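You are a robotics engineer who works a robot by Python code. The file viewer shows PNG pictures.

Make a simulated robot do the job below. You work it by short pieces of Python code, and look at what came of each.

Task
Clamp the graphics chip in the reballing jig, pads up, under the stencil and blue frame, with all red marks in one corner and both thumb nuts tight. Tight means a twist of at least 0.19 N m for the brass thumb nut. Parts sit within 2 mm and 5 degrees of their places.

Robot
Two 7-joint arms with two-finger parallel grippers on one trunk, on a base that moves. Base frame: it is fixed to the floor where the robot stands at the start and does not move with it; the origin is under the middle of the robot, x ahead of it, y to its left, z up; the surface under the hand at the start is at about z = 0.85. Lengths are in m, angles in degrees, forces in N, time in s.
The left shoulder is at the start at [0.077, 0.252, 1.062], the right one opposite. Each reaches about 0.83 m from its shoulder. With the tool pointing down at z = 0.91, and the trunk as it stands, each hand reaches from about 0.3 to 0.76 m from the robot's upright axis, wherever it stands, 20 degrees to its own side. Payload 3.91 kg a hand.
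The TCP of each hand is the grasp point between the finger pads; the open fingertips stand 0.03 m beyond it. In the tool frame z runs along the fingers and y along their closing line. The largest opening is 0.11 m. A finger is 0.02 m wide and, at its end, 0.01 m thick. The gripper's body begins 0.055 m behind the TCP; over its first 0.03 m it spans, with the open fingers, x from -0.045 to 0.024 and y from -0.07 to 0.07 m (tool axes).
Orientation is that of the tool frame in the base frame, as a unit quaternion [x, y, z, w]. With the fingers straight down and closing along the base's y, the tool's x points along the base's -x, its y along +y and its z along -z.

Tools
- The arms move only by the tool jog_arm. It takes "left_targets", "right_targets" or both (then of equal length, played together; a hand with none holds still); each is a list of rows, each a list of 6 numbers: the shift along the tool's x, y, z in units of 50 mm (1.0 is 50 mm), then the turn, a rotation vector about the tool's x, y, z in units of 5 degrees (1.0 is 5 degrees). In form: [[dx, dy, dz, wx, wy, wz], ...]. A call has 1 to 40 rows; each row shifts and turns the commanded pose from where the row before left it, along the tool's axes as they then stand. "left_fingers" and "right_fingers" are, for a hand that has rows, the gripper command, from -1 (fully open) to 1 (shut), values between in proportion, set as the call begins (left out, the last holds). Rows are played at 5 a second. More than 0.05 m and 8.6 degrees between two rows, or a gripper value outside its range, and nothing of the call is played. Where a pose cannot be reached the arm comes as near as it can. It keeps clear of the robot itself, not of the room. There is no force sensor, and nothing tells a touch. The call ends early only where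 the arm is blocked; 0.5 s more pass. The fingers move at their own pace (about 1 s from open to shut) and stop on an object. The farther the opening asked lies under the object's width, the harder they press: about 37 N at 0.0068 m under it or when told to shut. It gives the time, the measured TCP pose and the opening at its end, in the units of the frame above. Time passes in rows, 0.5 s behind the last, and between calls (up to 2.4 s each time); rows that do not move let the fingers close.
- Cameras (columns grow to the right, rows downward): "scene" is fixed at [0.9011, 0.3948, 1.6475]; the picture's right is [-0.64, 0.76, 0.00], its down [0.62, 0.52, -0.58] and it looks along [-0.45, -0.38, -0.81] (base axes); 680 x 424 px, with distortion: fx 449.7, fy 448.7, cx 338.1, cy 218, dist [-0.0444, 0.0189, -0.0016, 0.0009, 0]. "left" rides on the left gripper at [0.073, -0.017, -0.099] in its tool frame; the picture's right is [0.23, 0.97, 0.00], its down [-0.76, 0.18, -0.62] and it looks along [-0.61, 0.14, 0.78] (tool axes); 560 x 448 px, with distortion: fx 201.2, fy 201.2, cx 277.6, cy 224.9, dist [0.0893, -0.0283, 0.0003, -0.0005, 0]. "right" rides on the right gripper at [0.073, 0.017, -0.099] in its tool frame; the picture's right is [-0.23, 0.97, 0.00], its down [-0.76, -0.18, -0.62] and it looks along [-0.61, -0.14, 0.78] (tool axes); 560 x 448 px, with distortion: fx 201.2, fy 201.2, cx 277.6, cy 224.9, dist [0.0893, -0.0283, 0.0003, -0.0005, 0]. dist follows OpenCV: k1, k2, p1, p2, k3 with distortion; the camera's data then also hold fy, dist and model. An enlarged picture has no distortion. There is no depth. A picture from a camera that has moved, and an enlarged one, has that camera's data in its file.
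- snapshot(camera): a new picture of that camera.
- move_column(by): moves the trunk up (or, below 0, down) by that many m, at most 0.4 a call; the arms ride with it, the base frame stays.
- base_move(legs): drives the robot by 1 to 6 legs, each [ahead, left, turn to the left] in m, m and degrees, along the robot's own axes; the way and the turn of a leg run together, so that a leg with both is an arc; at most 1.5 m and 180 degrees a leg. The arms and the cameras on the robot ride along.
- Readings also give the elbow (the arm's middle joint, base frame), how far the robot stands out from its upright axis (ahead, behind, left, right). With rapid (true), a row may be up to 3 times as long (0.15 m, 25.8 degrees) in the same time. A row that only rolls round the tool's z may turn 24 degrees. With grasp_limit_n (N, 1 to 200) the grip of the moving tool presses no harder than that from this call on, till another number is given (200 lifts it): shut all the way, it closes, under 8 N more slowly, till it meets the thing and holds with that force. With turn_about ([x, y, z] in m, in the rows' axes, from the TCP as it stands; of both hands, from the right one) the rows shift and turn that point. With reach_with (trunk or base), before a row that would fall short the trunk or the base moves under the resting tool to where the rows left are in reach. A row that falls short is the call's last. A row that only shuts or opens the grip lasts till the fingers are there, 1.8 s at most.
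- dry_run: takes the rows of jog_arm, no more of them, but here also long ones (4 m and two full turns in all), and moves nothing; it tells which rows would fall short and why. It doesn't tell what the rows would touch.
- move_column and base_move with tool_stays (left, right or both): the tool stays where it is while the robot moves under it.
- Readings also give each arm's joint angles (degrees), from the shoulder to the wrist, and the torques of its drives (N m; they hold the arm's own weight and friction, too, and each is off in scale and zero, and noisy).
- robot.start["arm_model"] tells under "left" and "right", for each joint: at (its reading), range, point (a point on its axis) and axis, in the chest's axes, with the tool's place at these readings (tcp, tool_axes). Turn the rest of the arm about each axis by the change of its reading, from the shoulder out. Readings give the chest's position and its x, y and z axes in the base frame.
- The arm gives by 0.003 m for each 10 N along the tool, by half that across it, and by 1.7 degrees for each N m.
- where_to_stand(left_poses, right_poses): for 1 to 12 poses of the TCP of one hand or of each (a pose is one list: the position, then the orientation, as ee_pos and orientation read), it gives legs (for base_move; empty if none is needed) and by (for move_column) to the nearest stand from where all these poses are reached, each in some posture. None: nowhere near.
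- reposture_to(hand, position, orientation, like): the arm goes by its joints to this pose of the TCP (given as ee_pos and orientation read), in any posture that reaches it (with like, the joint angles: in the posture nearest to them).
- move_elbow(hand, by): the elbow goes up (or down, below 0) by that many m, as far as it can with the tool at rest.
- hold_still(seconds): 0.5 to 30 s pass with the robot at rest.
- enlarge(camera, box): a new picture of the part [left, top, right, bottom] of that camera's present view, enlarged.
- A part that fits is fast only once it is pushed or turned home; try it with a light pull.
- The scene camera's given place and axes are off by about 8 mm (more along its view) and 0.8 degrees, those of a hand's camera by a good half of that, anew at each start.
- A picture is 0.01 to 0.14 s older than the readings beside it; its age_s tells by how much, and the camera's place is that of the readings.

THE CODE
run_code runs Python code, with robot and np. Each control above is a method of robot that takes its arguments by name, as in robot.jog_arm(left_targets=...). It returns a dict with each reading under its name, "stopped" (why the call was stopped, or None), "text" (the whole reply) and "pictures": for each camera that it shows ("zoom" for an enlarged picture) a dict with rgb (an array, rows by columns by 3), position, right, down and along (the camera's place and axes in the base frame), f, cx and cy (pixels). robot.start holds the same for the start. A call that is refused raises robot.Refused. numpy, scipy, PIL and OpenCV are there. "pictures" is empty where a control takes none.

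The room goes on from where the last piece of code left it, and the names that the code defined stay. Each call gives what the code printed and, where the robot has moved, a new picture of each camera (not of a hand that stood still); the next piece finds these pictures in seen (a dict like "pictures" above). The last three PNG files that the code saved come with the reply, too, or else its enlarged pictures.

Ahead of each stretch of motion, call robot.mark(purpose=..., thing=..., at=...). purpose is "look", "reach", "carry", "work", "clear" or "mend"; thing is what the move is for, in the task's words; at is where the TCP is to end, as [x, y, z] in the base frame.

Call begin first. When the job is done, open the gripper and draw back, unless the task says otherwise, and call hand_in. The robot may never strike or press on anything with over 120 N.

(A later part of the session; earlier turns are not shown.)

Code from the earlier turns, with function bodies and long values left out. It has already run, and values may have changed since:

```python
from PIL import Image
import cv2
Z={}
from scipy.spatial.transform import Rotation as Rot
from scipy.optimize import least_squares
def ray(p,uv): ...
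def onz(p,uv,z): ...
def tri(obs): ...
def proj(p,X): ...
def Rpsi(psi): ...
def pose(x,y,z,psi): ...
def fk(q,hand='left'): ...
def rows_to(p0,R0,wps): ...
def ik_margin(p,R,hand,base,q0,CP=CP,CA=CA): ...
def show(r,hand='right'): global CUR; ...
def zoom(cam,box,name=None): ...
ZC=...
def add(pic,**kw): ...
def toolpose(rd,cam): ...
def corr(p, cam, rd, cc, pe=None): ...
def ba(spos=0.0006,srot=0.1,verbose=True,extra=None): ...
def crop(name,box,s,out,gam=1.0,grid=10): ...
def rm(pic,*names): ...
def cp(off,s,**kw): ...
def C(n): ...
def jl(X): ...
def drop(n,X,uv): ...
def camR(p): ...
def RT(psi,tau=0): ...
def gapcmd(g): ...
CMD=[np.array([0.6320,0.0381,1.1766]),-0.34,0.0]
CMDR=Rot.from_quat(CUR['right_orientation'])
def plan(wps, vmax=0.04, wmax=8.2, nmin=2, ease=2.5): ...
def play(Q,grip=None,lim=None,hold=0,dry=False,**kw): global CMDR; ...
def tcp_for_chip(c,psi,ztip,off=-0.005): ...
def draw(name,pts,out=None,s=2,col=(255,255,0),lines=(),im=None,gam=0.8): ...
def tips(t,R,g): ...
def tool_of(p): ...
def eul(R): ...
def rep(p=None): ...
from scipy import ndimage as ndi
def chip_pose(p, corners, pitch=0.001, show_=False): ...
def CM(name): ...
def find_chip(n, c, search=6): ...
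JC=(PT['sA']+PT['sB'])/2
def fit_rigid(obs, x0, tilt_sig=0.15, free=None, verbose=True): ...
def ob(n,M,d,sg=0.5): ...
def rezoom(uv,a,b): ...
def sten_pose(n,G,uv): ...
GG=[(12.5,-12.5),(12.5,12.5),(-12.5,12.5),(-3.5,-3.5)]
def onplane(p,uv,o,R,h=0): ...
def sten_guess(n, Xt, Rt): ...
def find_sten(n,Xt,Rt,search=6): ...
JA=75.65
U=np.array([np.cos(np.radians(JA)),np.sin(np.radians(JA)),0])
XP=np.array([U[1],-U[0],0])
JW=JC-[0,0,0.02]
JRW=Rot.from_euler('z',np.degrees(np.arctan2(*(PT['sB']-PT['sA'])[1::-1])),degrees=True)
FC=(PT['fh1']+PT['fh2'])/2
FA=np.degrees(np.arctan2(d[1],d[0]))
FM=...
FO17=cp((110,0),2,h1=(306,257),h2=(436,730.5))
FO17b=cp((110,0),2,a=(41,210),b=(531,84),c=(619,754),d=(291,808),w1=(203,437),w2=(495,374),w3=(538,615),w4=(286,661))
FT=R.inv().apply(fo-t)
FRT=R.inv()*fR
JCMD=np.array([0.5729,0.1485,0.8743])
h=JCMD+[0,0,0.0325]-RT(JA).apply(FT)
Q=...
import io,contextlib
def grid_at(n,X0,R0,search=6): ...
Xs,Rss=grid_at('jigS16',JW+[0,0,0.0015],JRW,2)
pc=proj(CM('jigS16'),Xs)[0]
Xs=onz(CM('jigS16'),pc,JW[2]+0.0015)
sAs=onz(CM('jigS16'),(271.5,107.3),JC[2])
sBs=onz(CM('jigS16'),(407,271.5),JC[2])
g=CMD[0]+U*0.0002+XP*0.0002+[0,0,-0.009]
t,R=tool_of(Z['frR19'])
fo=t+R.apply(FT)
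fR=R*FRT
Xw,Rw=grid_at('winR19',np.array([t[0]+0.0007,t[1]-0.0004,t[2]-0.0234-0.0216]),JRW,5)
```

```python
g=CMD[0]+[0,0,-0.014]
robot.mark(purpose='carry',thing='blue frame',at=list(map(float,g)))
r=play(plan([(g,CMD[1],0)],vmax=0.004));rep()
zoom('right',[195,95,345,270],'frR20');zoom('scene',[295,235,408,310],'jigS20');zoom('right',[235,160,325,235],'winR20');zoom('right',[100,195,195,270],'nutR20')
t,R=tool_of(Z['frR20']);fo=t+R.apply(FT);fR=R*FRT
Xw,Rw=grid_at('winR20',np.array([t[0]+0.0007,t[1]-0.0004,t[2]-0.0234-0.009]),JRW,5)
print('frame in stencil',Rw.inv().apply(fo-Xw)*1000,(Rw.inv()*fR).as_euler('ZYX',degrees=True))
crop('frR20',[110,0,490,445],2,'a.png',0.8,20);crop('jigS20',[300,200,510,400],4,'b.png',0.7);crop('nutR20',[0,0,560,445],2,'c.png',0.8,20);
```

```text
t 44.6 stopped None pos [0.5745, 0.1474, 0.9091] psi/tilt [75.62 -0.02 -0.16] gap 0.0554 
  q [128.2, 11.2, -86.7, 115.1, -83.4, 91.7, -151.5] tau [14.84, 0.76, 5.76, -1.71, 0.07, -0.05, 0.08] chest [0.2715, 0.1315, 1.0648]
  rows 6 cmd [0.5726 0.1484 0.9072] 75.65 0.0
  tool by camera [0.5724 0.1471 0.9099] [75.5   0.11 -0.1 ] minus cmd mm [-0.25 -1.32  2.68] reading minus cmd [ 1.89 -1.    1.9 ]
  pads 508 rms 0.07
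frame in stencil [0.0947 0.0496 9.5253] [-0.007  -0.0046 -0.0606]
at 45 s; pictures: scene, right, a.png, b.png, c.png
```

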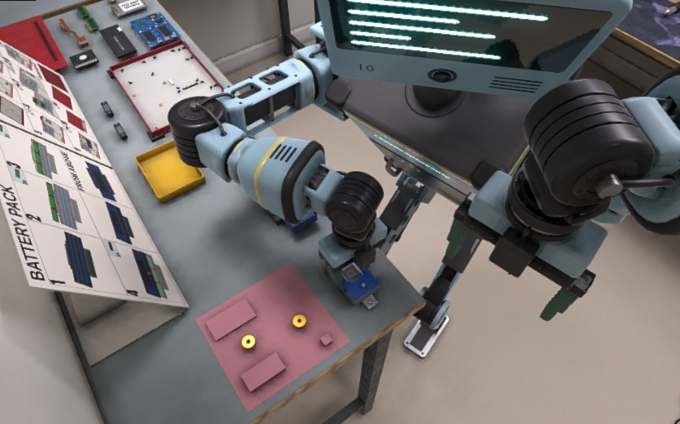

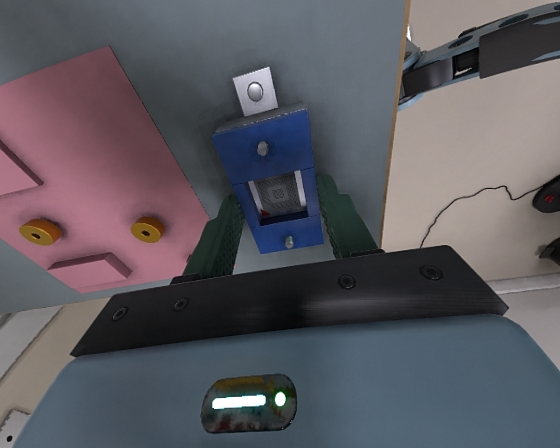

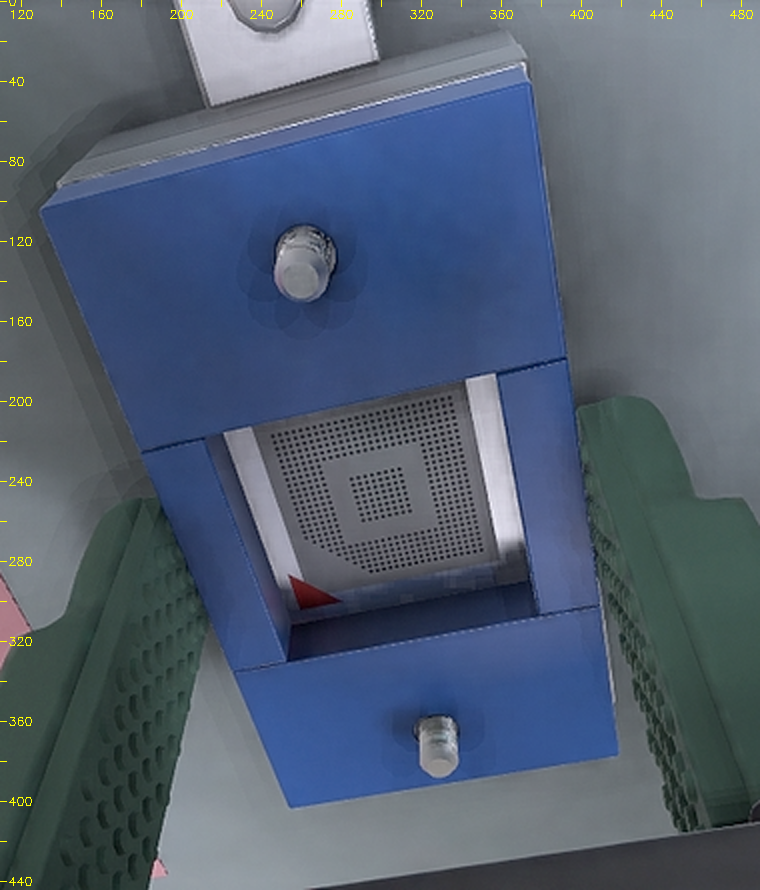

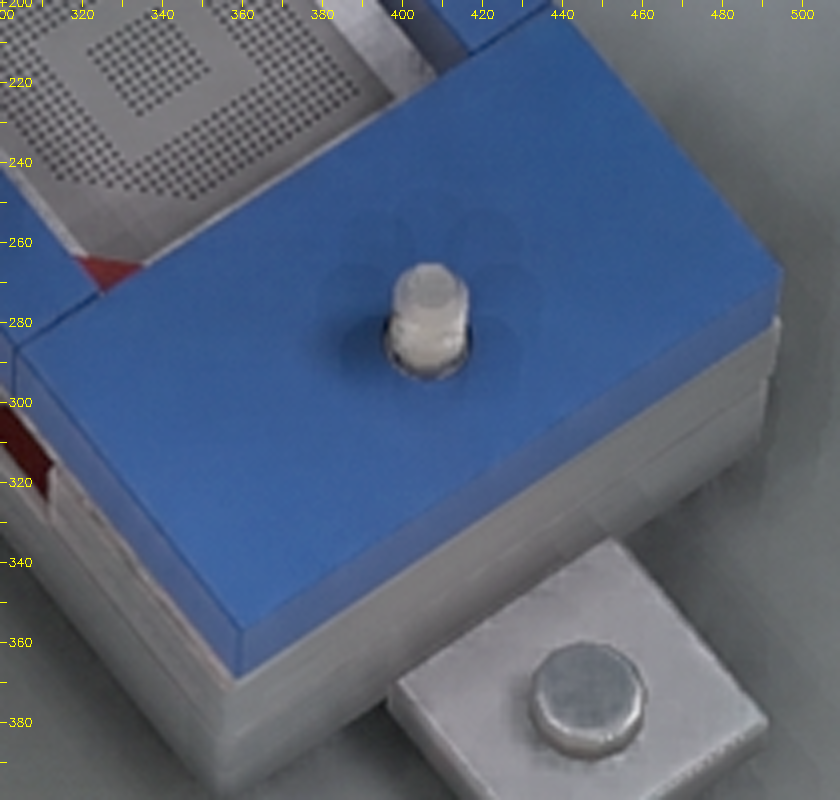

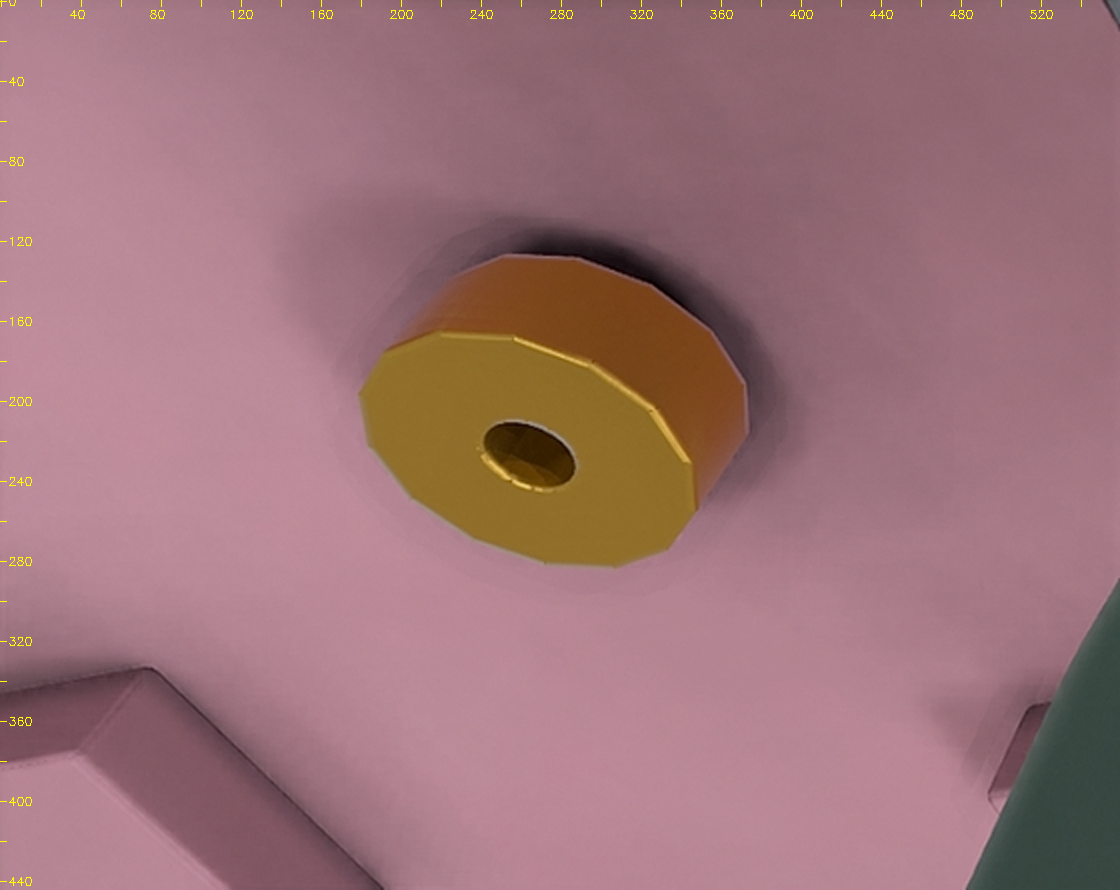

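```python
def polyfit(p,uvs,z,n=14):
    Pp=np.array([onz(p,uv,z) for uv in uvs])[:,:2]
    s=least_squares(lambda x:np.linalg.norm(Pp-x[:2],axis=1)-x[2],[*Pp.mean(0),0.012]).x
    a=np.arctan2(*(Pp-s[:2]).T[::-1]);ph=np.degrees(np.angle(np.exp(1j*n*a).mean()))/n
    print('centre',s[:2],'R',round(s[2]*1000,2),'vertex angle',round(ph,2),'coherence',abs(np.exp(1j*n*a).mean()).round(2));return s,ph
s1,ph1=polyfit(C('nutR2'),[(255,93),(304,93),(348,123),(380,172),(389,228),(378,286),(346,328),(305,345),(260,342),(220,317),(189,273),(175,219),(182,164),(213,118)],0.8655)
v=[(440,332),(515,337),(592,362),(653,409),(691,462),(697,510),(668,549),(616,567),(545,563),(473,537),(411,496),(367,444),(359,393),(385,352)]
s1b,_=polyfit(CM('nutR20'),[(a/2-.5,b/2-.5) for a,b in v],0.8665)
p=CM('nutR20')
for a,b in[((440,332),(503,254)),((515,337),(578,258)),((592,362),(652,285)),((653,409),(712,330))]:
    Xb=onz(p,np.array(a)/2-.5,0.8665);s=least_squares(lambda h:(proj(p,Xb-[0,0,h[0]])[0]-(np.array(b)/2-.5)),[0.005]);print('head',s.x,s.fun)
v=[(200,598),(277,596),(337,627),(381,686),(390,752),(365,825),(315,880),(240,913),(164,913),(102,886),(61,830),(52,759),(78,688),(131,631)]
s2,ph2=polyfit(C('frame'),[(380+a/4-.5,150+b/4-.5) for a,b in v],0.8655)
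print(robot.snapshot(camera='right').keys())
```

```text
centre [0.7045 0.1336] R 12.33 vertex angle -5.77 coherence 0.98
centre [0.7028 0.1333] R 12.3 vertex angle -5.63 coherence 0.99
head [0.0097] [1.416  1.2342]
head [0.0099] [0.7595 0.6304]
head [0.0098] [0.0023 0.0018]
head [0.01] [-0.4351 -0.3176]
centre [0.7913 0.0916] R 12.36 vertex angle 2.41 coherence 0.98
dict_keys(['stopped', 'text', 'taken', 'pictures'])
at 45 s; pictures: none, as the robot has not moved
```

```python
robot.mark(purpose='clear',thing='blue frame',at=list(map(float,CMD[0])))
r=robot.jog_arm(right_targets=[[0]*6],right_fingers=gapcmd(0.064));show(r)
assert r['right_finger_gap']>0.061
N1=np.array([0.7045,0.1337,0.8655]);OFF=np.array([0.0008,-0.0007,0.0006]);P1=45.8
h=N1+[0,0,0.04]-OFF
Q=plan([(CMD[0]+[0,0,0.028],75,0),(np.array([0.635,0.142,0.95]),62,0),(h+[-0.006,0.001,0.02],P1+2,0),(h,P1,0)],vmax=0.03)
play(Q,dry=True);print(Q.round(3))
robot.mark(purpose='clear',thing='blue frame',at=list(map(float,Q[3,:3])))
r=play(Q[:4])
robot.mark(purpose='reach',thing='brass thumb nut',at=list(map(float,h)))
r=play(Q[4:],grip=gapcmd(0.038));rep()
zoom('scene',[295,235,408,310],'jigS21');zoom('right',[230,150,330,230],'nutR21');
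```

```text
t 45.2 stopped None pos [0.574, 0.1477, 0.9069] psi/tilt [75.62 -0.02 -0.16] gap 0.0643 
  q [128.1, 11.2, -86.9, 115.1, -83.6, 91.6, -151.5] tau [15.83, 0.2, 6.71, -1.91, 0.24, 0.14, 0.03] chest [0.2716, 0.1315, 1.0648]
9 every row is in reach
[[ 0.573  0.148  0.913 75.628  0.   ]
 [ 0.573  0.148  0.93  75.297  0.   ]
 [ 0.592  0.146  0.945 70.743  0.   ]
 [ 0.619  0.144  0.949 65.261  0.   ]
 [ 0.647  0.141  0.949 59.396  0.   ]
 [ 0.674  0.138  0.941 53.577  0.   ]
 [ 0.697  0.136  0.926 48.042  0.   ]
 [ 0.703  0.135  0.91  46.176  0.   ]
 [ 0.704  0.134  0.905 45.8    0.   ]]
t 46.6 stopped None pos [0.6203, 0.1411, 0.9502] psi/tilt [65.09 -0.06  0.1 ] gap 0.0643 
  q [130.2, 12.6, -84.4, 106.4, -80.5, 94.8, -150.7] tau [16.83, 0.46, 6.85, -2.1, 0.07, 0.02, 0.09] chest [0.2711, 0.1308, 1.0716]
  rows 4 cmd [0.6193 0.1436 0.9492] 65.26 0.0
t 47.9 stopped None pos [0.7042, 0.1329, 0.9049] psi/tilt [46.16  0.26 -0.02] gap 0.0399 
  q [126.6, 12.1, -89.5, 91.4, -85.7, 91.4, -146.9] tau [18.8, 0.93, 7.26, -1.49, 0.06, 0.01, 0.11] chest [0.2713, 0.1307, 1.0719]
  rows 5 cmd [0.7037 0.1344 0.9049] 45.8 0.0
  tool by camera [0.7033 0.1334 0.9059] [46.07  0.23  0.06] minus cmd mm [-0.37 -1.03  0.98] reading minus cmd [ 0.5 -1.5  0. ]
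at 48 s; pictures: scene, right, 160_zoom.png, 161_zoom.png
```

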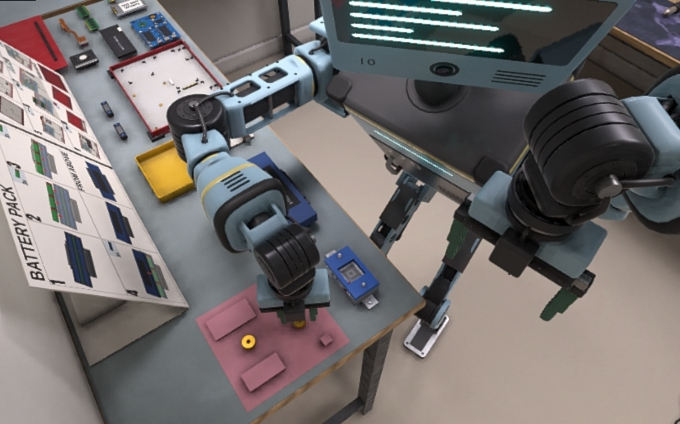

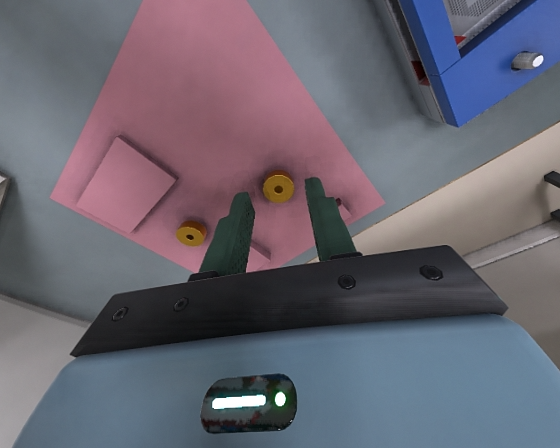

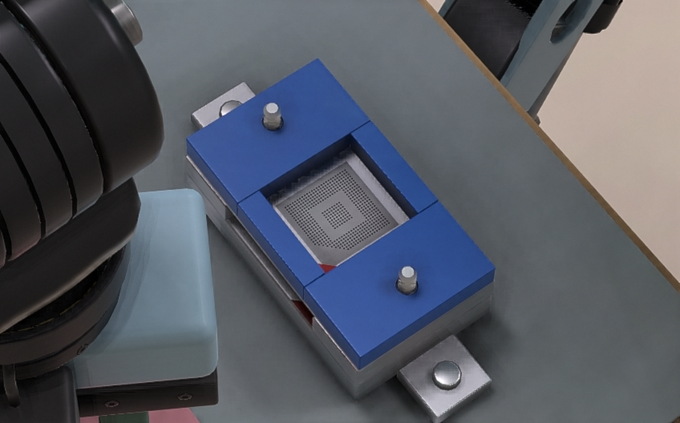

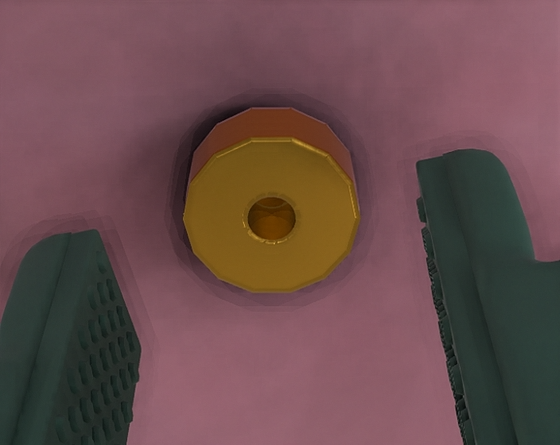

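```python
from scipy.spatial import ConvexHull
NR=0.0124;NH=0.010
def nut_contour(p,near):
    im=p['rgb'].astype(float);s=4
    ch=(im[...,0]-im[...,2])/(im[...,0]+im[...,2]+20)
    big=cv2.resize(ndi.gaussian_filter(ch,0.6).astype(np.float32),None,fx=s,fy=s,interpolation=cv2.INTER_LINEAR)
    m=(big>0.27).astype(np.uint8);cs,_=cv2.findContours(m,cv2.RETR_EXTERNAL,cv2.CHAIN_APPROX_NONE)
    cs=[c for c in cs if cv2.contourArea(c)>3000]
    c=min(cs,key=lambda c:np.linalg.norm(c[:,0].mean(0)/s-near))[:,0][::6]
    return (c+0.5)/s-0.5
def nut_verts(x,R0=Rot.identity()):
    a=np.radians(x[3])+np.arange(14)*2*np.pi/14
    top=np.c_[NR*np.cos(a),NR*np.sin(a),np.zeros(14)]
    return x[:3]+R0.apply(np.r_[top,top-[0,0,NH]])
def hull_d(p,x,c):
    uv=proj(p,nut_verts(x));E=ConvexHull(uv).equations
    return (c@E[:,:2].T+E[:,2]).max(1)
def fit_nut(n,X0,zfix=None,out=None):
    p=CM(n);c=nut_contour(p,proj(p,X0)[0]);best=None
    for ph in np.arange(0,25.7,3.2):
        f=lambda x:np.r_[hull_d(p,x,c),[(x[2]-zfix)/1e-5] if zfix else []]
        s=least_squares(f,[*X0,ph],x_scale=[1e-3]*3+[3],loss='cauchy',f_scale=2.0)
        s=least_squares(f,s.x,x_scale=[1e-3]*3+[3],loss='cauchy',f_scale=0.4)
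        if best is None or s.cost<best.cost:best=s
    x=best.x;msg=f'nut {x[:3]} vertex {x[3]%(360/14):.1f} med {np.median(np.abs(best.fun)):.2f}'
    if ZC[n]=='right':
        t,R=tool_of(Z[n]);psi=eul(R)[0];rel=(x[3]+180/14-(psi+90)+180/14)%(360/14)-180/14
        msg+=f' in tool {(R.inv().apply(x[:3]-t)*1000).round(2)} flat-vs-fingers {rel:.1f}'
    print(' ',msg)
    if out: V=nut_verts(x);draw(n,[x[:3]],out,lines=[V[:14]],col=(0,255,255))
    return x
x=fit_nut('nutR21',N1,out='a.png');x=fit_nut('nutR21',N1,zfix=0.8655)
x2=fit_nut('nutR2',N1);x2=fit_nut('nut1',N1,zfix=0.8655)
```

```text
nut [0.7048 0.1341 0.8639] vertex 20.2 med 0.29 in tool [-1.75 -0.63 41.95] flat-vs-fingers -0.2
  nut [0.7048 0.1341 0.8639] vertex 20.2 med 0.30 in tool [-1.74 -0.63 41.95] flat-vs-fingers -0.2
  nut [0.7044 0.1337 0.8663] vertex 20.3 med 0.20 in tool [67.3   0.21 61.83] flat-vs-fingers -2.3
  nut [0.7045 0.1336 0.8655] vertex 20.0 med 0.27
at 48 s; pictures: a.png
```

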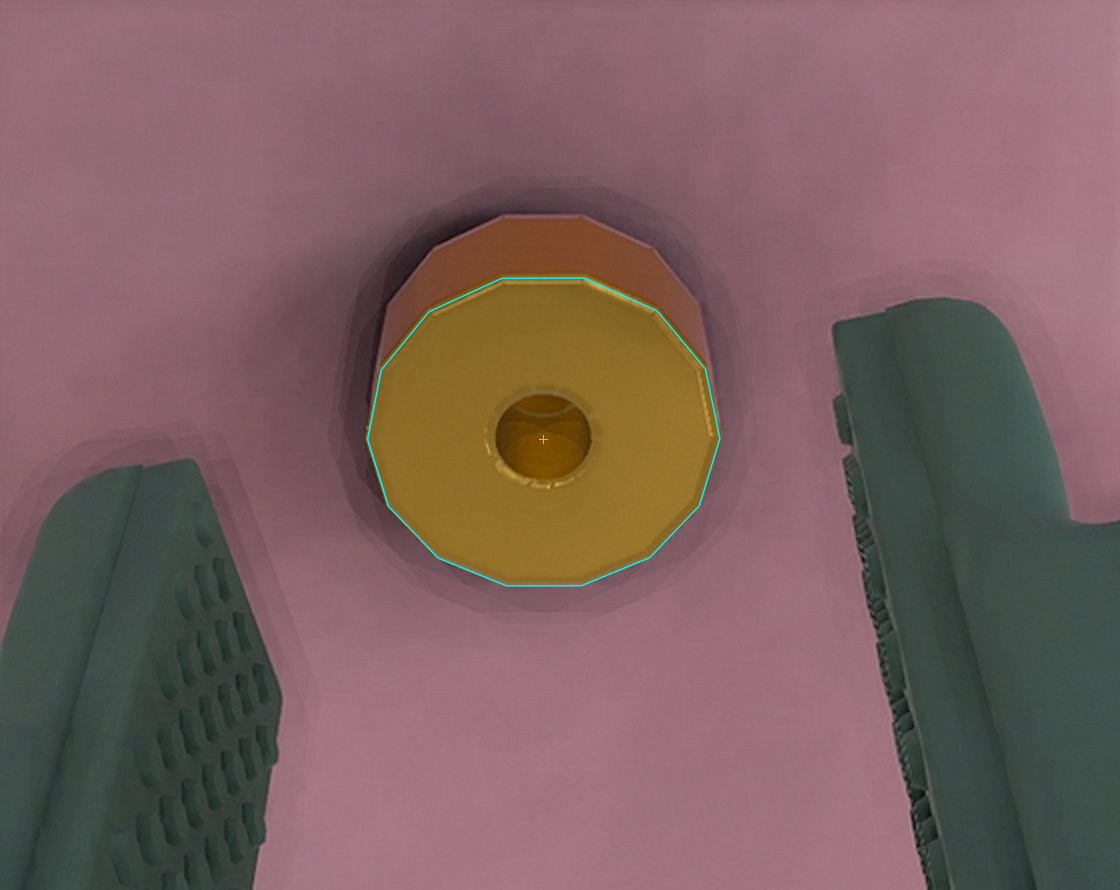

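```python
def fit_nut(n,X0,zfix=None,out=None,quiet=False):
    p=CM(n);c=nut_contour(p,proj(p,X0)[0]);best=None
    for ph in np.arange(0,25.7,3.2):
        if zfix is None: f=lambda x:hull_d(p,x,c)
        else: f=lambda x:hull_d(p,np.array([x[0],x[1],zfix,x[3]]),c)-x[2]*1000
        s=least_squares(f,[X0[0],X0[1],X0[2] if zfix is None else 0,ph],x_scale=[1e-3]*3+[3],loss='cauchy',f_scale=2.0)
        s=least_squares(f,s.x,x_scale=[1e-3]*3+[3],loss='cauchy',f_scale=0.4)
        if best is None or s.cost<best.cost:best=s
    x=best.x.copy();msg=''
    if zfix is not None: msg=f'(grow {x[2]*1000:.2f}px) ';x[2]=zfix
    msg+=f'nut {x[:3]} vertex {x[3]%(360/14):.1f} med {np.median(np.abs(best.fun)):.2f}'
    if ZC[n]=='right':
        t,R=tool_of(Z[n]);psi=eul(R)[0];rel=(x[3]+180/14-(psi+90)+180/14)%(360/14)-180/14
        msg+=f' in tool {(R.inv().apply(x[:3]-t)*1000).round(2)} flat-vs-fingers {rel:.1f}'
    if not quiet:print(' ',msg)
    if out: V=nut_verts(x);draw(n,[x[:3]],out,lines=[V[:14]],col=(0,255,255))
    return x
fit_nut('nutR21',N1,zfix=0.8659)
g=CMD[0]+CMDR.apply([-0.0005,0,0.0196])
robot.mark(purpose='reach',thing='brass thumb nut',at=list(map(float,g)))
r=play(plan([(g,CMD[1]-0.1,0)],vmax=0.008),grip=gapcmd(0.034));t,R=rep()
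zoom('right',[230,160,330,240],'nutR22');t,R=tool_of(Z['nutR22'])
x=fit_nut('nutR22',t-[0,0,0.0204],out='a.png');x=fit_nut('nutR22',t-[0,0,0.0204],zfix=t[2]-0.0204)
```

```text
(grow -1.24px) nut [0.704  0.1335 0.8659] vertex 20.2 med 0.28 in tool [-0.74 -0.39 39.98] flat-vs-fingers -0.2
t 49.1 stopped None pos [0.7063, 0.1337, 0.8863] psi/tilt [45.54  0.26 -0.02] gap 0.0336 
  q [124.9, 12.0, -90.6, 91.4, -87.3, 90.0, -146.4] tau [18.1, 0.17, 6.91, -1.55, 0.08, 0.08, 0.1] chest [0.2712, 0.1307, 1.0719]
  rows 5 cmd [0.704  0.1348 0.8853] 45.7 0.0
  tool by camera [0.7031 0.1333 0.8867] [45.57  0.18  0.13] minus cmd mm [-0.99 -1.49  1.43] reading minus cmd [ 2.25 -1.06  1.  ]
  nut [0.704  0.1338 0.8642] vertex 20.0 med 0.37 in tool [-1.12 -0.3  22.54] flat-vs-fingers 0.1
  (grow -1.71px) nut [0.7029 0.1332 0.8663] vertex 20.0 med 0.35 in tool [ 0.12 -0.01 20.4 ] flat-vs-fingers 0.1
at 49 s; pictures: scene, right, a.png
```

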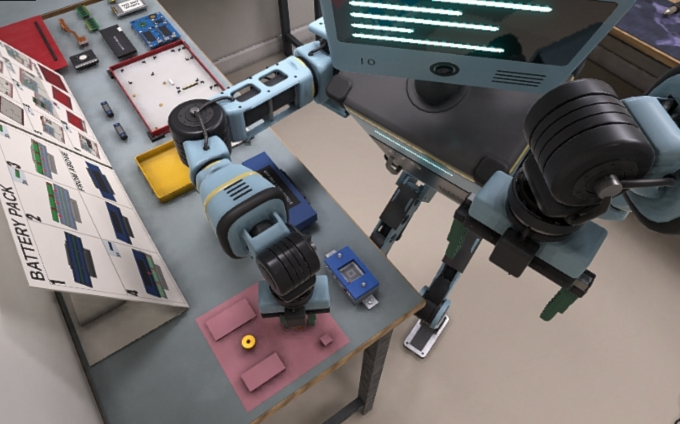

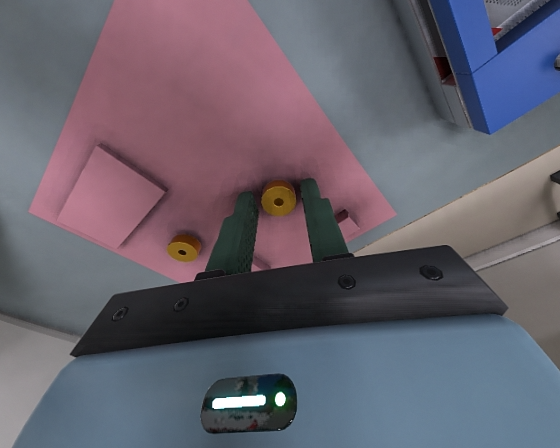

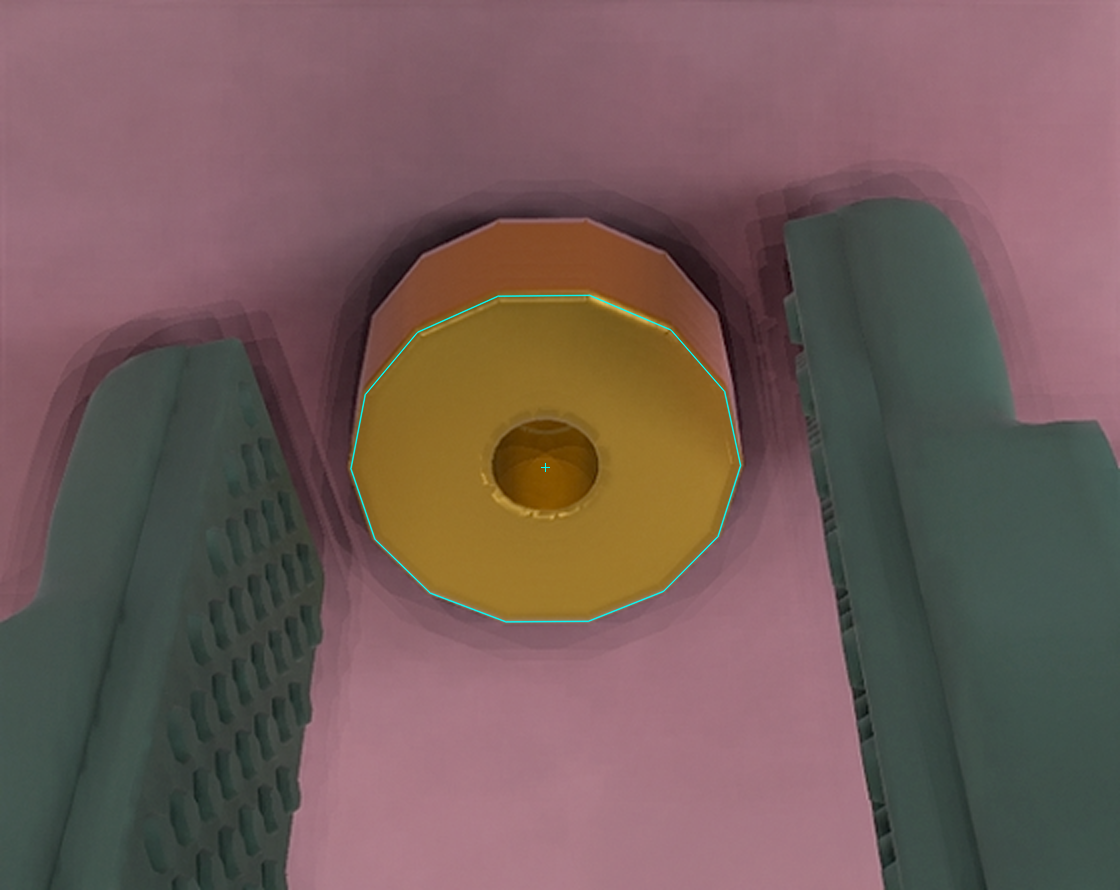

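```python
r=robot.jog_arm(right_targets=[[0]*6],right_fingers=1,grasp_limit_n=10);show(r)
zoom('right',[230,160,330,240],'nutR23');t,R=tool_of(Z['nutR23'])
x=fit_nut('nutR23',t-[0,0,0.0208],zfix=t[2]-0.0208);NT=R.inv().apply(x[:3]-t)
assert 0.022<r['right_finger_gap']<0.026
JCMD=np.array([0.5730,0.1485,0.8737]);SB=JCMD+U*0.038+[0,0,0.02];SAc=JCMD-U*0.038+[0,0,0.02]
PB=82
h=SB+[0,0,0.004+0.0143]-RT(PB).apply(NT)
Q=plan([(CMD[0]+[-0.002,0.001,0.03],P1+4,0),(np.array([0.64,0.162,0.952]),66,0),(h+[0.005,-0.002,0.012],PB-2,0),(h,PB,0)],vmax=0.025)
play(Q,dry=True)
robot.mark(purpose='carry',thing='brass thumb nut',at=list(map(float,h)))
r=play(Q);rep()
zoom('right',[230,160,330,240],'nutR24');zoom('right',[190,10,350,210],'jigR24');zoom('scene',[305,245,418,320],'jigS24');zoom('left',[120,20,200,85],'jigL24');
```

```text
t 50.5 stopped None pos [0.7063, 0.1336, 0.8862] psi/tilt [45.54  0.26 -0.02] gap 0.0227 
  q [124.9, 12.0, -90.6, 91.4, -87.4, 90.0, -146.4] tau [18.34, -0.23, 7.12, -1.26, 0.15, 0.11, 0.06] chest [0.2712, 0.1307, 1.0719]
  (grow -0.89px) nut [0.7036 0.1334 0.8659] vertex 16.6 med 0.34 in tool [-0.57 -0.38 20.8 ] flat-vs-fingers -3.2
10 every row is in reach
t 52.8 stopped None pos [0.582, 0.1851, 0.9338] psi/tilt [81.97  0.23 -0.26] gap 0.0227 
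  q [128.4, 4.9, -85.1, 107.0, -82.6, 93.4, -159.4] tau [15.96, 0.51, 7.68, -2.29, 0.04, 0.05, 0.03] chest [0.2705, 0.1307, 1.0747]
  rows 10 cmd [0.582  0.1848 0.9328] 82.0 0.0
  tool by camera [0.5802 0.1853 0.9338] [81.93  0.05 -0.09] minus cmd mm [-1.74  0.48  0.96] reading minus cmd [0.04 0.3  1.  ]
at 53 s; pictures: scene, right, 173_zoom.png, 174_zoom.png, 175_zoom.png
```

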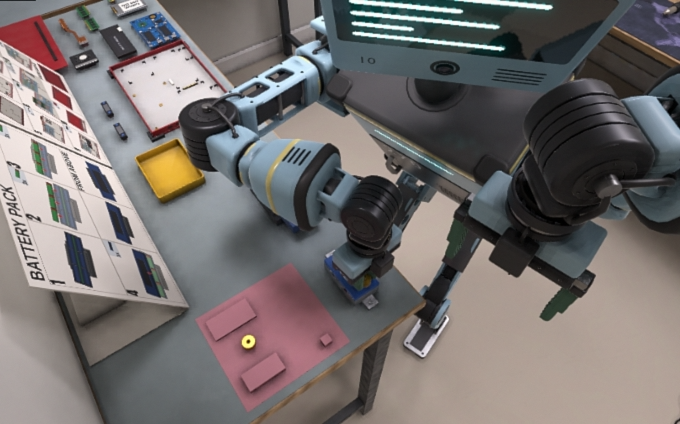

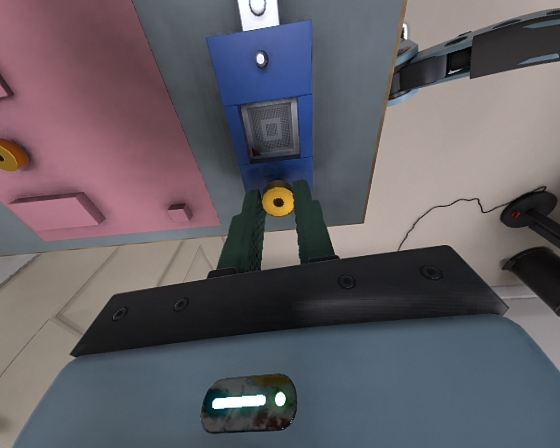

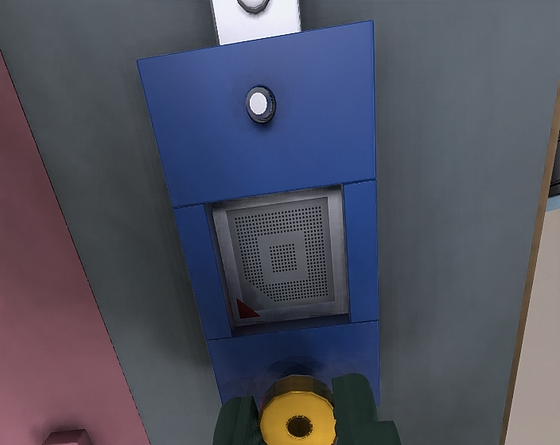

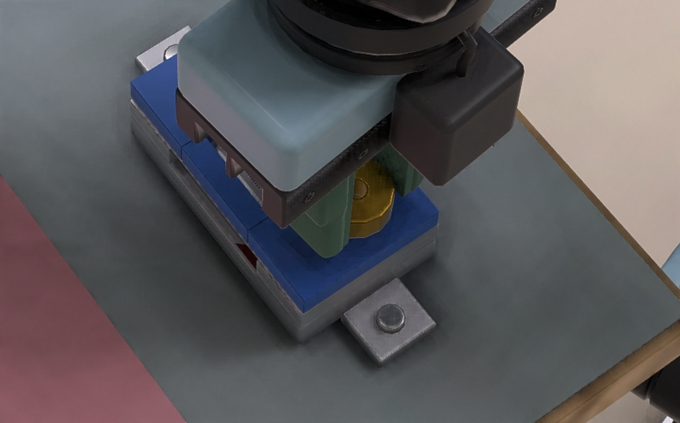

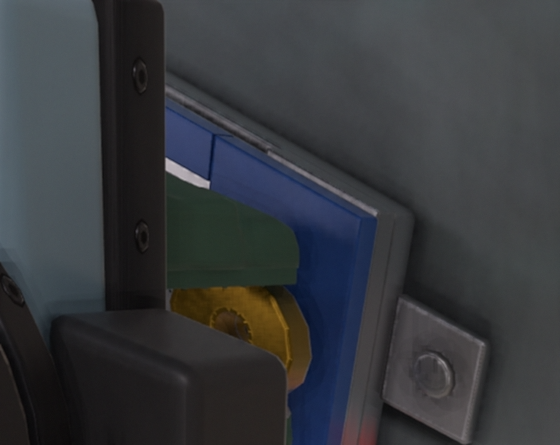

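```python
zoom('right',[225,90,325,170],'winR24')
t,R=tool_of(Z['winR24'])
Xw,Rw=grid_at('winR24',t-[0,0,0.0575]-U*0.038,JRW,8);print(Xw,Rw.as_euler('ZYX',degrees=True))
x=fit_nut('nutR24',t-[0,0,0.0208],zfix=t[2]-0.0208,out='a.png')
Rflat=Rot.from_euler('z',Rw.as_euler('ZYX')[0])
print('nut in stencil',Rw.inv().apply(x[:3]-Xw)*1000,Rflat.inv().apply(x[:3]-Xw)*1000,'studA',onplane(CM('jigR24'),(258.5,103),Xw,Rflat,0.0185))
Image.fromarray(np.hstack([crop('jigS24',[335,155,415,245],8,None,0.6),crop('jigL24',[165,270,325,414],5,None,0.55)])).save('b.png')
```

```text
pads 508 rms 0.11
[0.5716 0.1486 0.875 ] [75.4969  0.2124  0.0873]
  (grow -1.95px) nut [0.5807 0.1859 0.913 ] vertex 1.9 med 0.77 in tool [-0.67 -0.4  20.8 ] flat-vs-fingers -2.9
nut in stencil [38.2346  0.5617 38.1116] [38.3756  0.5037 37.9704] studA [-38.1512   0.1613  18.5   ]
at 53 s; pictures: a.png, b.png
```

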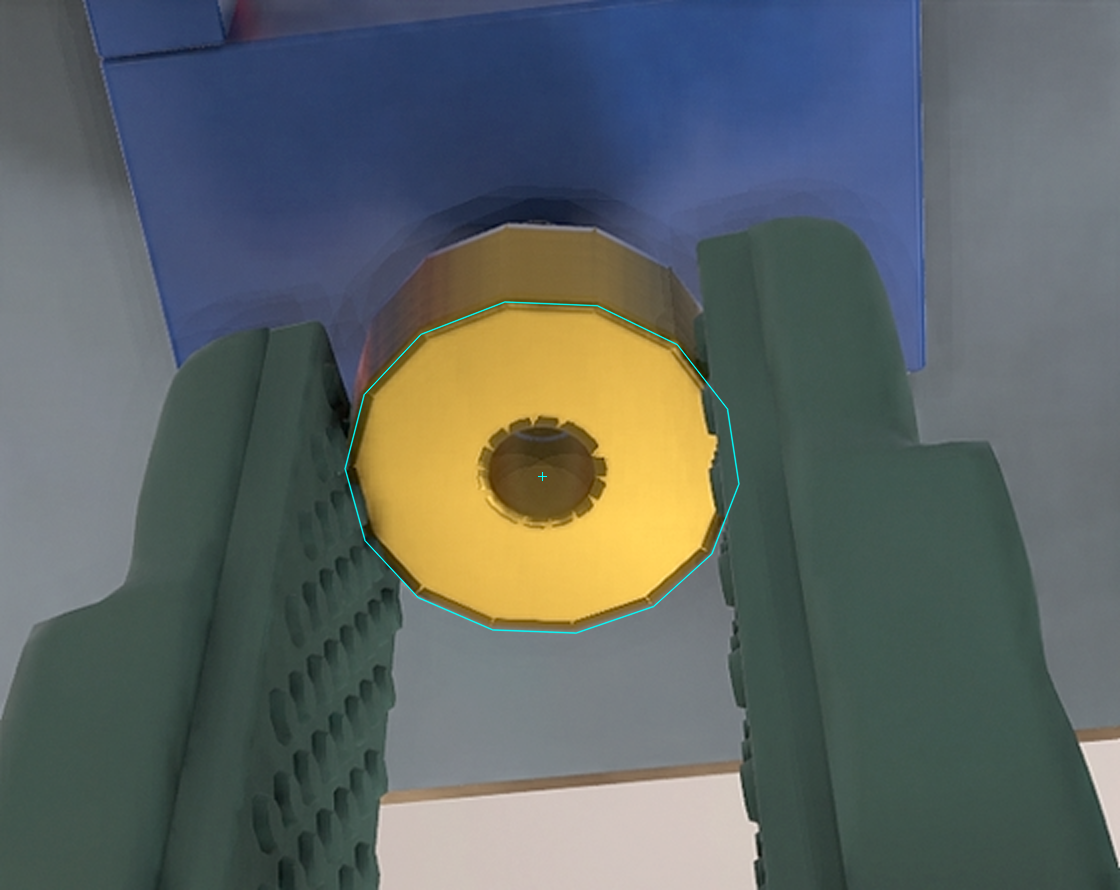

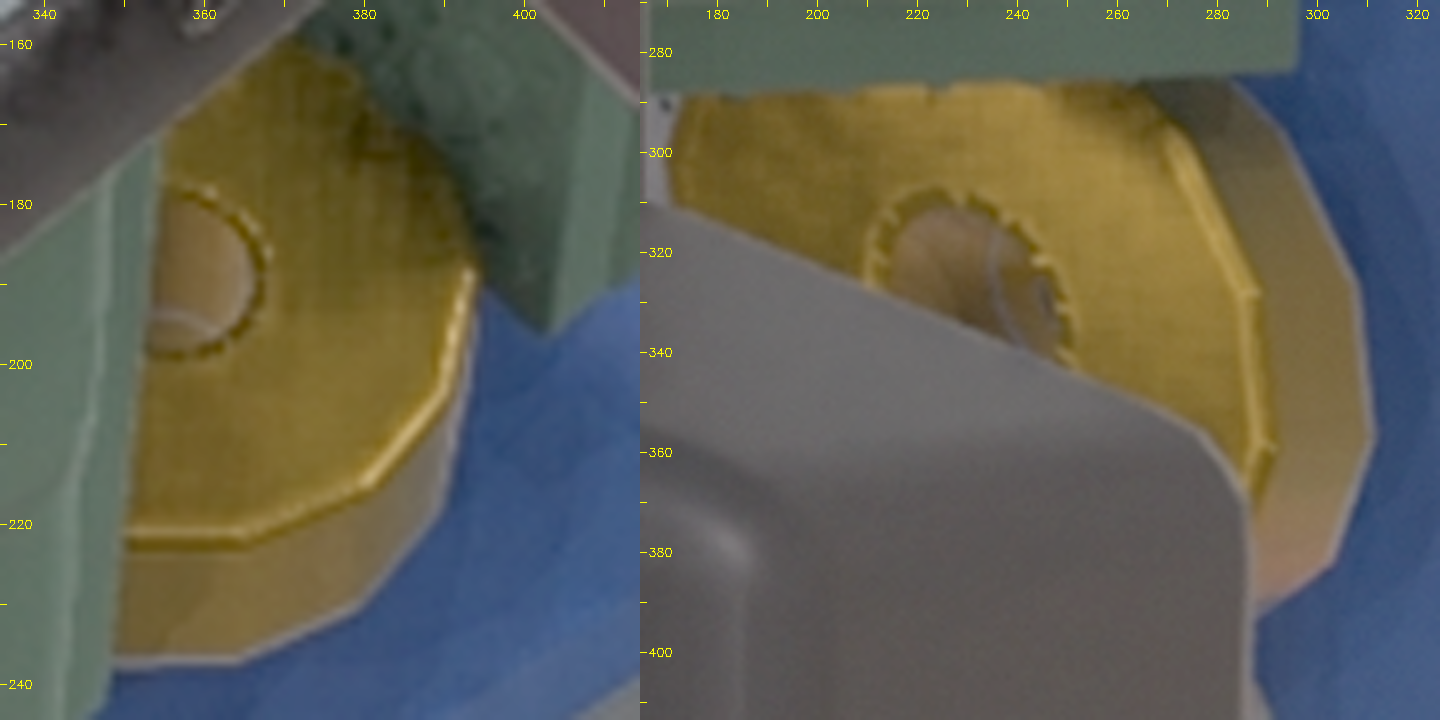

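```python
RS=Rot.from_euler('z',75.54,degrees=True)
def hand_world(n,Xw,Rw):
    # hand camera re-expressed so that the stencil lies where the scene camera saw it (level)
    p=dict(CM(n));D=RS*Rot.from_euler('z',Rw.as_euler('ZYX')[0]).inv()
    p['position']=Xs+D.apply(p['position']-Xw)
    for k in('right','down','along'):p[k]=D.apply(p[k])
    return p
pw=hand_world('nutR24',Xw,Rw)
Xn,e=tri([(pw,(271,235.5)),(CM('jigS24'),(355.3,188.3))]);print(RS.inv().apply(Xn-sBs)*1000,e)
print('left',RS.inv().apply(onz(CM('jigL24'),(230.5,330),Xn[2])-sBs)*1000)
t,R=tool_of(Z['nutR24']);p=CM('nutR24');o,d=ray(p,(271,235.5));dist=np.linalg.norm(Xn-pw['position']);print('in tool',R.inv().apply(o+d*dist-t)*1000)
```

```text
[ 0.4888  0.3279 19.0093] [np.float64(0.0), np.float64(0.0)]
left [ 0.0474  0.0295 19.0093]
in tool [-0.6489 -0.3588 21.2571]
at 53 s; pictures: none, as the robot has not moved
```

```python
g=CMD[0]-U*0.0004+XP*0.0003+[0,0,-0.0068]
robot.mark(purpose='carry',thing='brass thumb nut',at=list(map(float,g)))
r=play(plan([(g,CMD[1],0)],vmax=0.0025));rep()
K=[30]
def meas(stud,zg=None):
    # tool pose over the stud from the stencil's grid; nut in the tool from its outline
    K[0]+=1;n=f'win{K[0]}';m=f'nut{K[0]}'
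    p=robot.snapshot(camera='right')['pictures']['right'];t,R=tool_of(p)
    sg=1 if stud is sBs else -1
    X0=t-U*0.038*sg;X0[2]=0.8762+(t[2]-CMD[0][2]-0.0008)
    c=proj(p,X0)[0];zoom('right',[int(c[0]-47),int(c[1]-37),int(c[0]+47),int(c[1]+37)],n)
    with contextlib.redirect_stdout(io.StringIO()) as b: Xw,Rw=grid_at(n,X0,RS,9)
    t,R=tool_of(Z[n]);D=RS*Rot.from_euler('z',Rw.as_euler('ZYX')[0]).inv()
    ax=Xs+D.apply(t+R.apply([-0.0004,-0.0005,0.021])-Xw)
    zoom('right',[230,160,330,240],m)
    print(b.getvalue().strip(),'| grip point over the stud top',(RS.inv().apply(ax-stud)*1000).round(2),'psi',round(eul(D*R)[0],2))
    return n,m,Xw,Rw
n,m,Xw,Rw=meas(sBs)
t,R=tool_of(Z[m]);x=fit_nut(m,t-[0,0,0.0212],zfix=t[2]-0.0212,out='a.png')
zoom('scene',[305,245,418,320],'jigS25');crop('jigS25',[300,150,440,290],6,'b.png',0.6);
```

```text
t 54.2 stopped None pos [0.5823, 0.1838, 0.9253] psi/tilt [81.72  0.07 -0.09] gap 0.0227 
  q [127.8, 5.1, -85.8, 107.2, -83.4, 93.0, -159.4] tau [15.11, 1.03, 6.47, -1.7, 0.07, 0.1, 0.05] chest [0.2705, 0.1306, 1.0747]
  rows 6 cmd [0.5822 0.1843 0.926 ] 82.0 0.0
  tool by camera [0.5816 0.1845 0.9271] [81.8   0.17  0.03] minus cmd mm [-0.51  0.21  1.08] reading minus cmd [ 0.15 -0.54 -0.7 ]
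pads 586 rms 0.31 | grip point over the stud top [-0.36 -0.03 11.56] psi 81.89
  (grow -1.75px) nut [0.5822 0.1853 0.9059] vertex 1.2 med 1.10 in tool [-0.91 -0.45 21.2 ] flat-vs-fingers -3.5
at 54 s; pictures: scene, right, a.png, b.png
```

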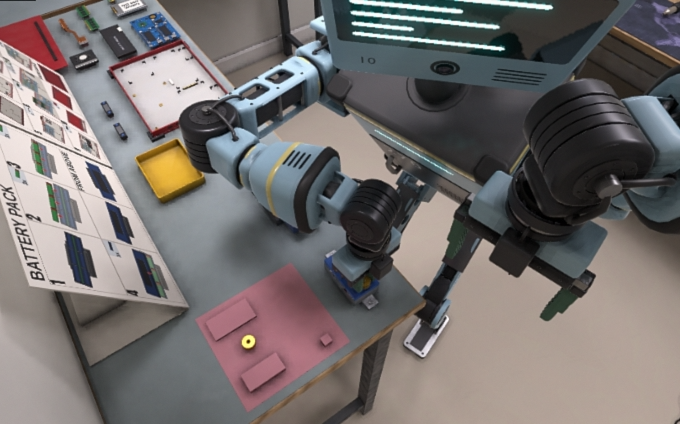

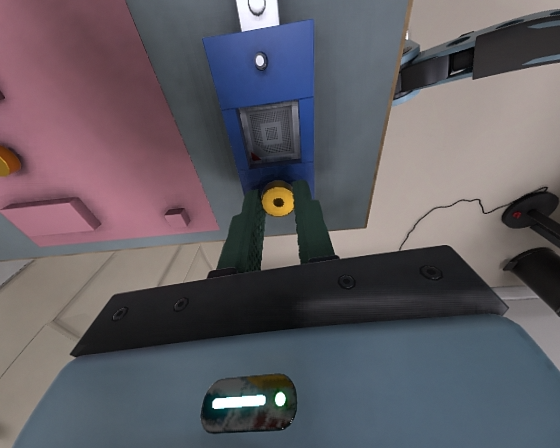

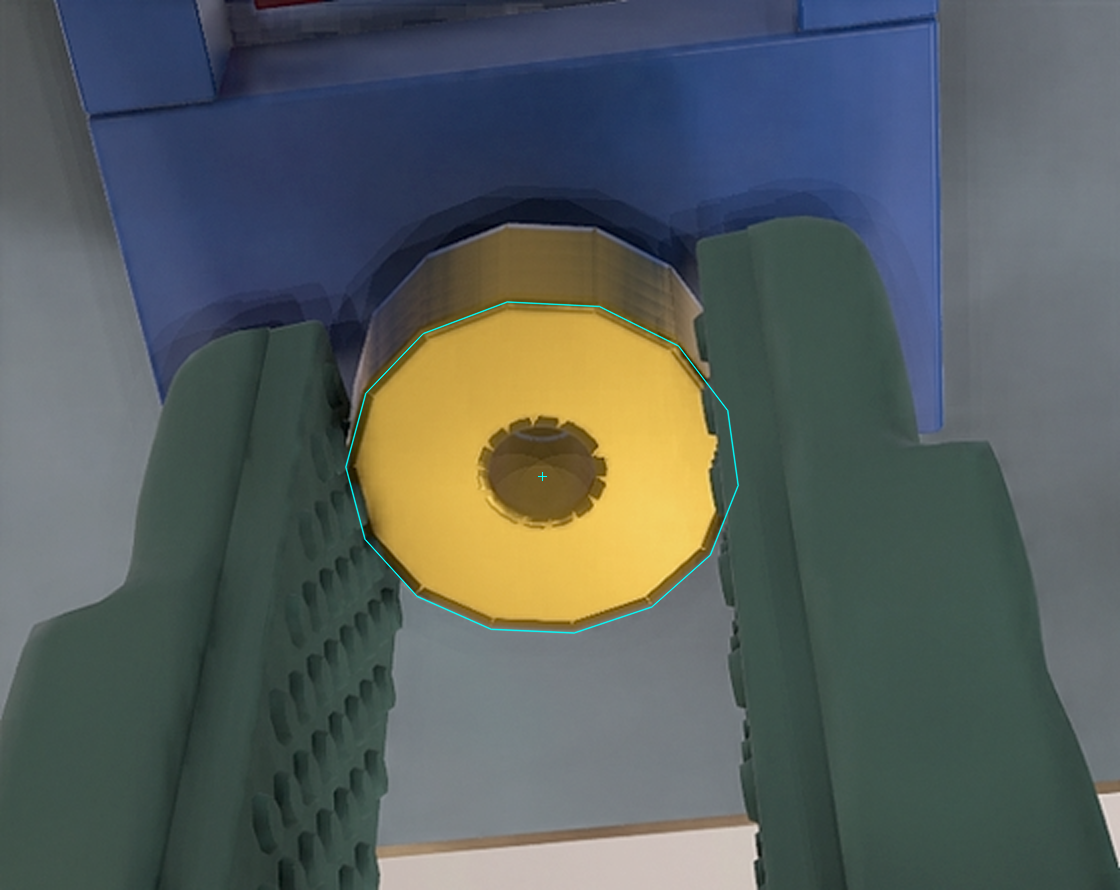

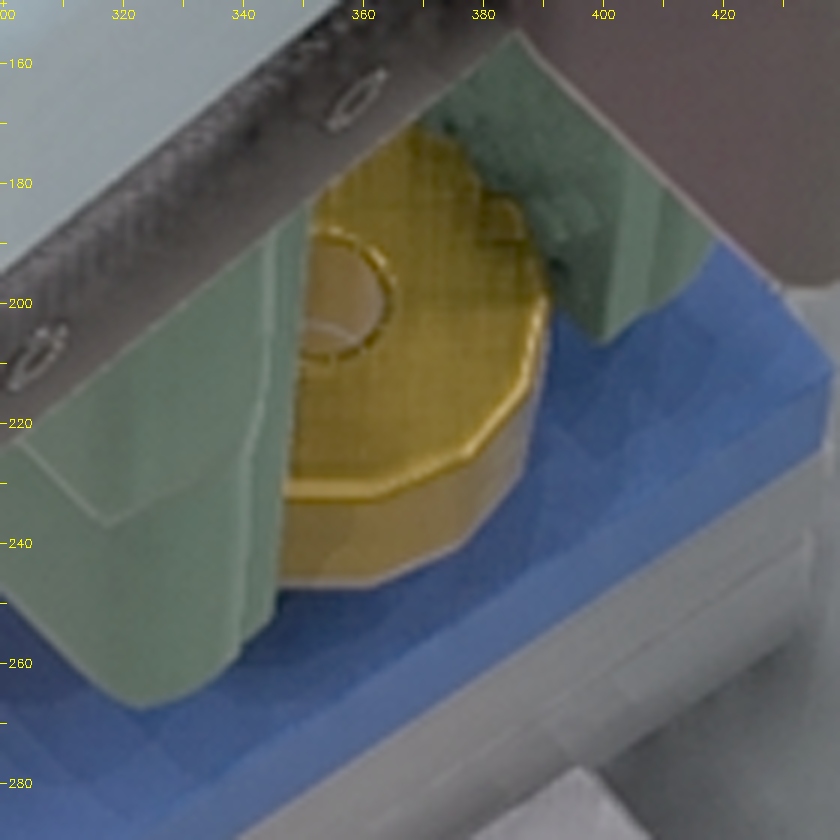

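```python
gi=np.arange(26)-12.5;GX,GY=np.meshgrid(gi,gi);GP=np.c_[GX.ravel(),GY.ravel()]
mx_=np.abs(GP).max(1);GP=GP[((mx_>7)|(mx_<4))&(GP.sum(1)>-17.5)];print(len(GP))
def grid_fit(n,X0,R0,search=14):
    p=CM(n);im=255-p['rgb'].astype(float).mean(2);g=ndi.gaussian_filter(im,0.9)-ndi.gaussian_filter(im,2.2)
    Rz=Rot.from_euler('z',90,degrees=True);M=Rz.apply(np.c_[GP/1000,np.zeros(len(GP))])
    best=None
    for sc in(-0.002,0,0.002):
        v=X0-p['position'];uv=proj(p,X0+v/np.linalg.norm(v)*sc+R0.apply(M))
        for dx in np.arange(-search,search+.1,1):
            for dy in np.arange(-search,search+.1,1):
                k=np.clip(ndi.map_coordinates(g,[uv[:,1]+dy,uv[:,0]+dx],order=1),-8,8).sum()
                if best is None or k>best[0]:best=(k,uv+[dx,dy])
    uv=best[1];ys,xs=np.nonzero((g==ndi.maximum_filter(g,3))&(g>1.5));ok=(xs>1)&(ys>1)&(xs<g.shape[1]-2)&(ys<g.shape[0]-2);xs,ys=xs[ok],ys[ok]
    pk=np.c_[xs+0.5*(g[ys,xs-1]-g[ys,xs+1])/(g[ys,xs-1]-2*g[ys,xs]+g[ys,xs+1]),ys+0.5*(g[ys-1,xs]-g[ys+1,xs])/(g[ys-1,xs]-2*g[ys,xs]+g[ys+1,xs])]
    from scipy.spatial import cKDTree
    T=cKDTree(pk);x=np.r_[X0,R0.as_euler('ZYX',degrees=True)[0],0,0]
    for th in(2,1.2,0.6,0.4):
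        d,i=T.query(uv);ok=d<th
        f=lambda x:np.r_[((proj(p,x[:3]+Rot.from_euler('ZYX',x[3:],degrees=True).apply(M[ok]))-pk[i[ok]])/0.1).ravel(),x[4:]/0.12]
        s=least_squares(f,x,x_scale=[1e-3]*3+[1]*3,loss='soft_l1');x=s.x
        uv=proj(p,x[:3]+Rot.from_euler('ZYX',x[3:],degrees=True).apply(M))
    return x[:3],Rot.from_euler('ZYX',x[3:],degrees=True),(int(ok.sum()),round(float(np.sqrt((s.fun[:-2]**2).mean())*0.1),2))
def over(n,Xw,Rw,stud):
    t,R=tool_of(Z[n]);D=RS*Rot.from_euler('z',Rw.as_euler('ZYX')[0]).inv()
    ax=Xs+D.apply(t+R.apply([-0.0004,-0.0005,0.021])-Xw);return RS.inv().apply(ax-stud)*1000,eul(D*R)[0]
def meas(stud):
    K[0]+=1;n=f'win{K[0]}';m=f'nut{K[0]}'
    p=robot.snapshot(camera='right')['pictures']['right'];t,R=tool_of(p)
    X0=t-U*0.038*(1 if stud is sBs else -1)+R.apply([-0.0004,-0.0005,0]);X0[2]=0.8758+(t[2]-CMD[0][2]-0.0008)
    c=proj(p,X0)[0];zoom('right',[int(c[0]-47),int(c[1]-37),int(c[0]+47),int(c[1]+37)],n)
    Xw,Rw,q=grid_fit(n,X0,RS);o,ps=over(n,Xw,Rw,stud)
    zoom('right',[230,160,330,240],m)
    print('  grid',q,'| grip point over the stud top',o.round(2),'psi',round(ps,2),'cmd z',CMD[0][2].round(5))
    return n,m,o
for nn,zz in[('winR24',0.0587),(n,0.0515)]:
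    t,R=tool_of(Z[nn]);Xw,Rw,q=grid_fit(nn,t-U*0.038-[0,0,zz],RS);print(q,over(nn,Xw,Rw,sBs))
```

```text
508
(508, 0.08) (array([ 0.2665,  0.1832, 19.2749]), np.float64(81.97610563404717))
(403, 0.14) (array([-0.3479, -0.0286, 11.5357]), np.float64(81.89355965288027))
at 54 s; pictures: none, as the robot has not moved
```

```python
M=Rot.from_euler('z',90,degrees=True).apply(np.c_[GP/1000,np.zeros(len(GP))])
im=crop(n,[130,50,430,400],3,None,1,0)
for uv in proj(CM(n),Xw+Rw.apply(M)): cv2.circle(im,tuple(np.round((uv-[130,50]+0.5)*3-0.5).astype(int)),1,(255,0,0),-1)
Image.fromarray(im).save('a.png')
```

```text
at 54 s; pictures: a.png
```

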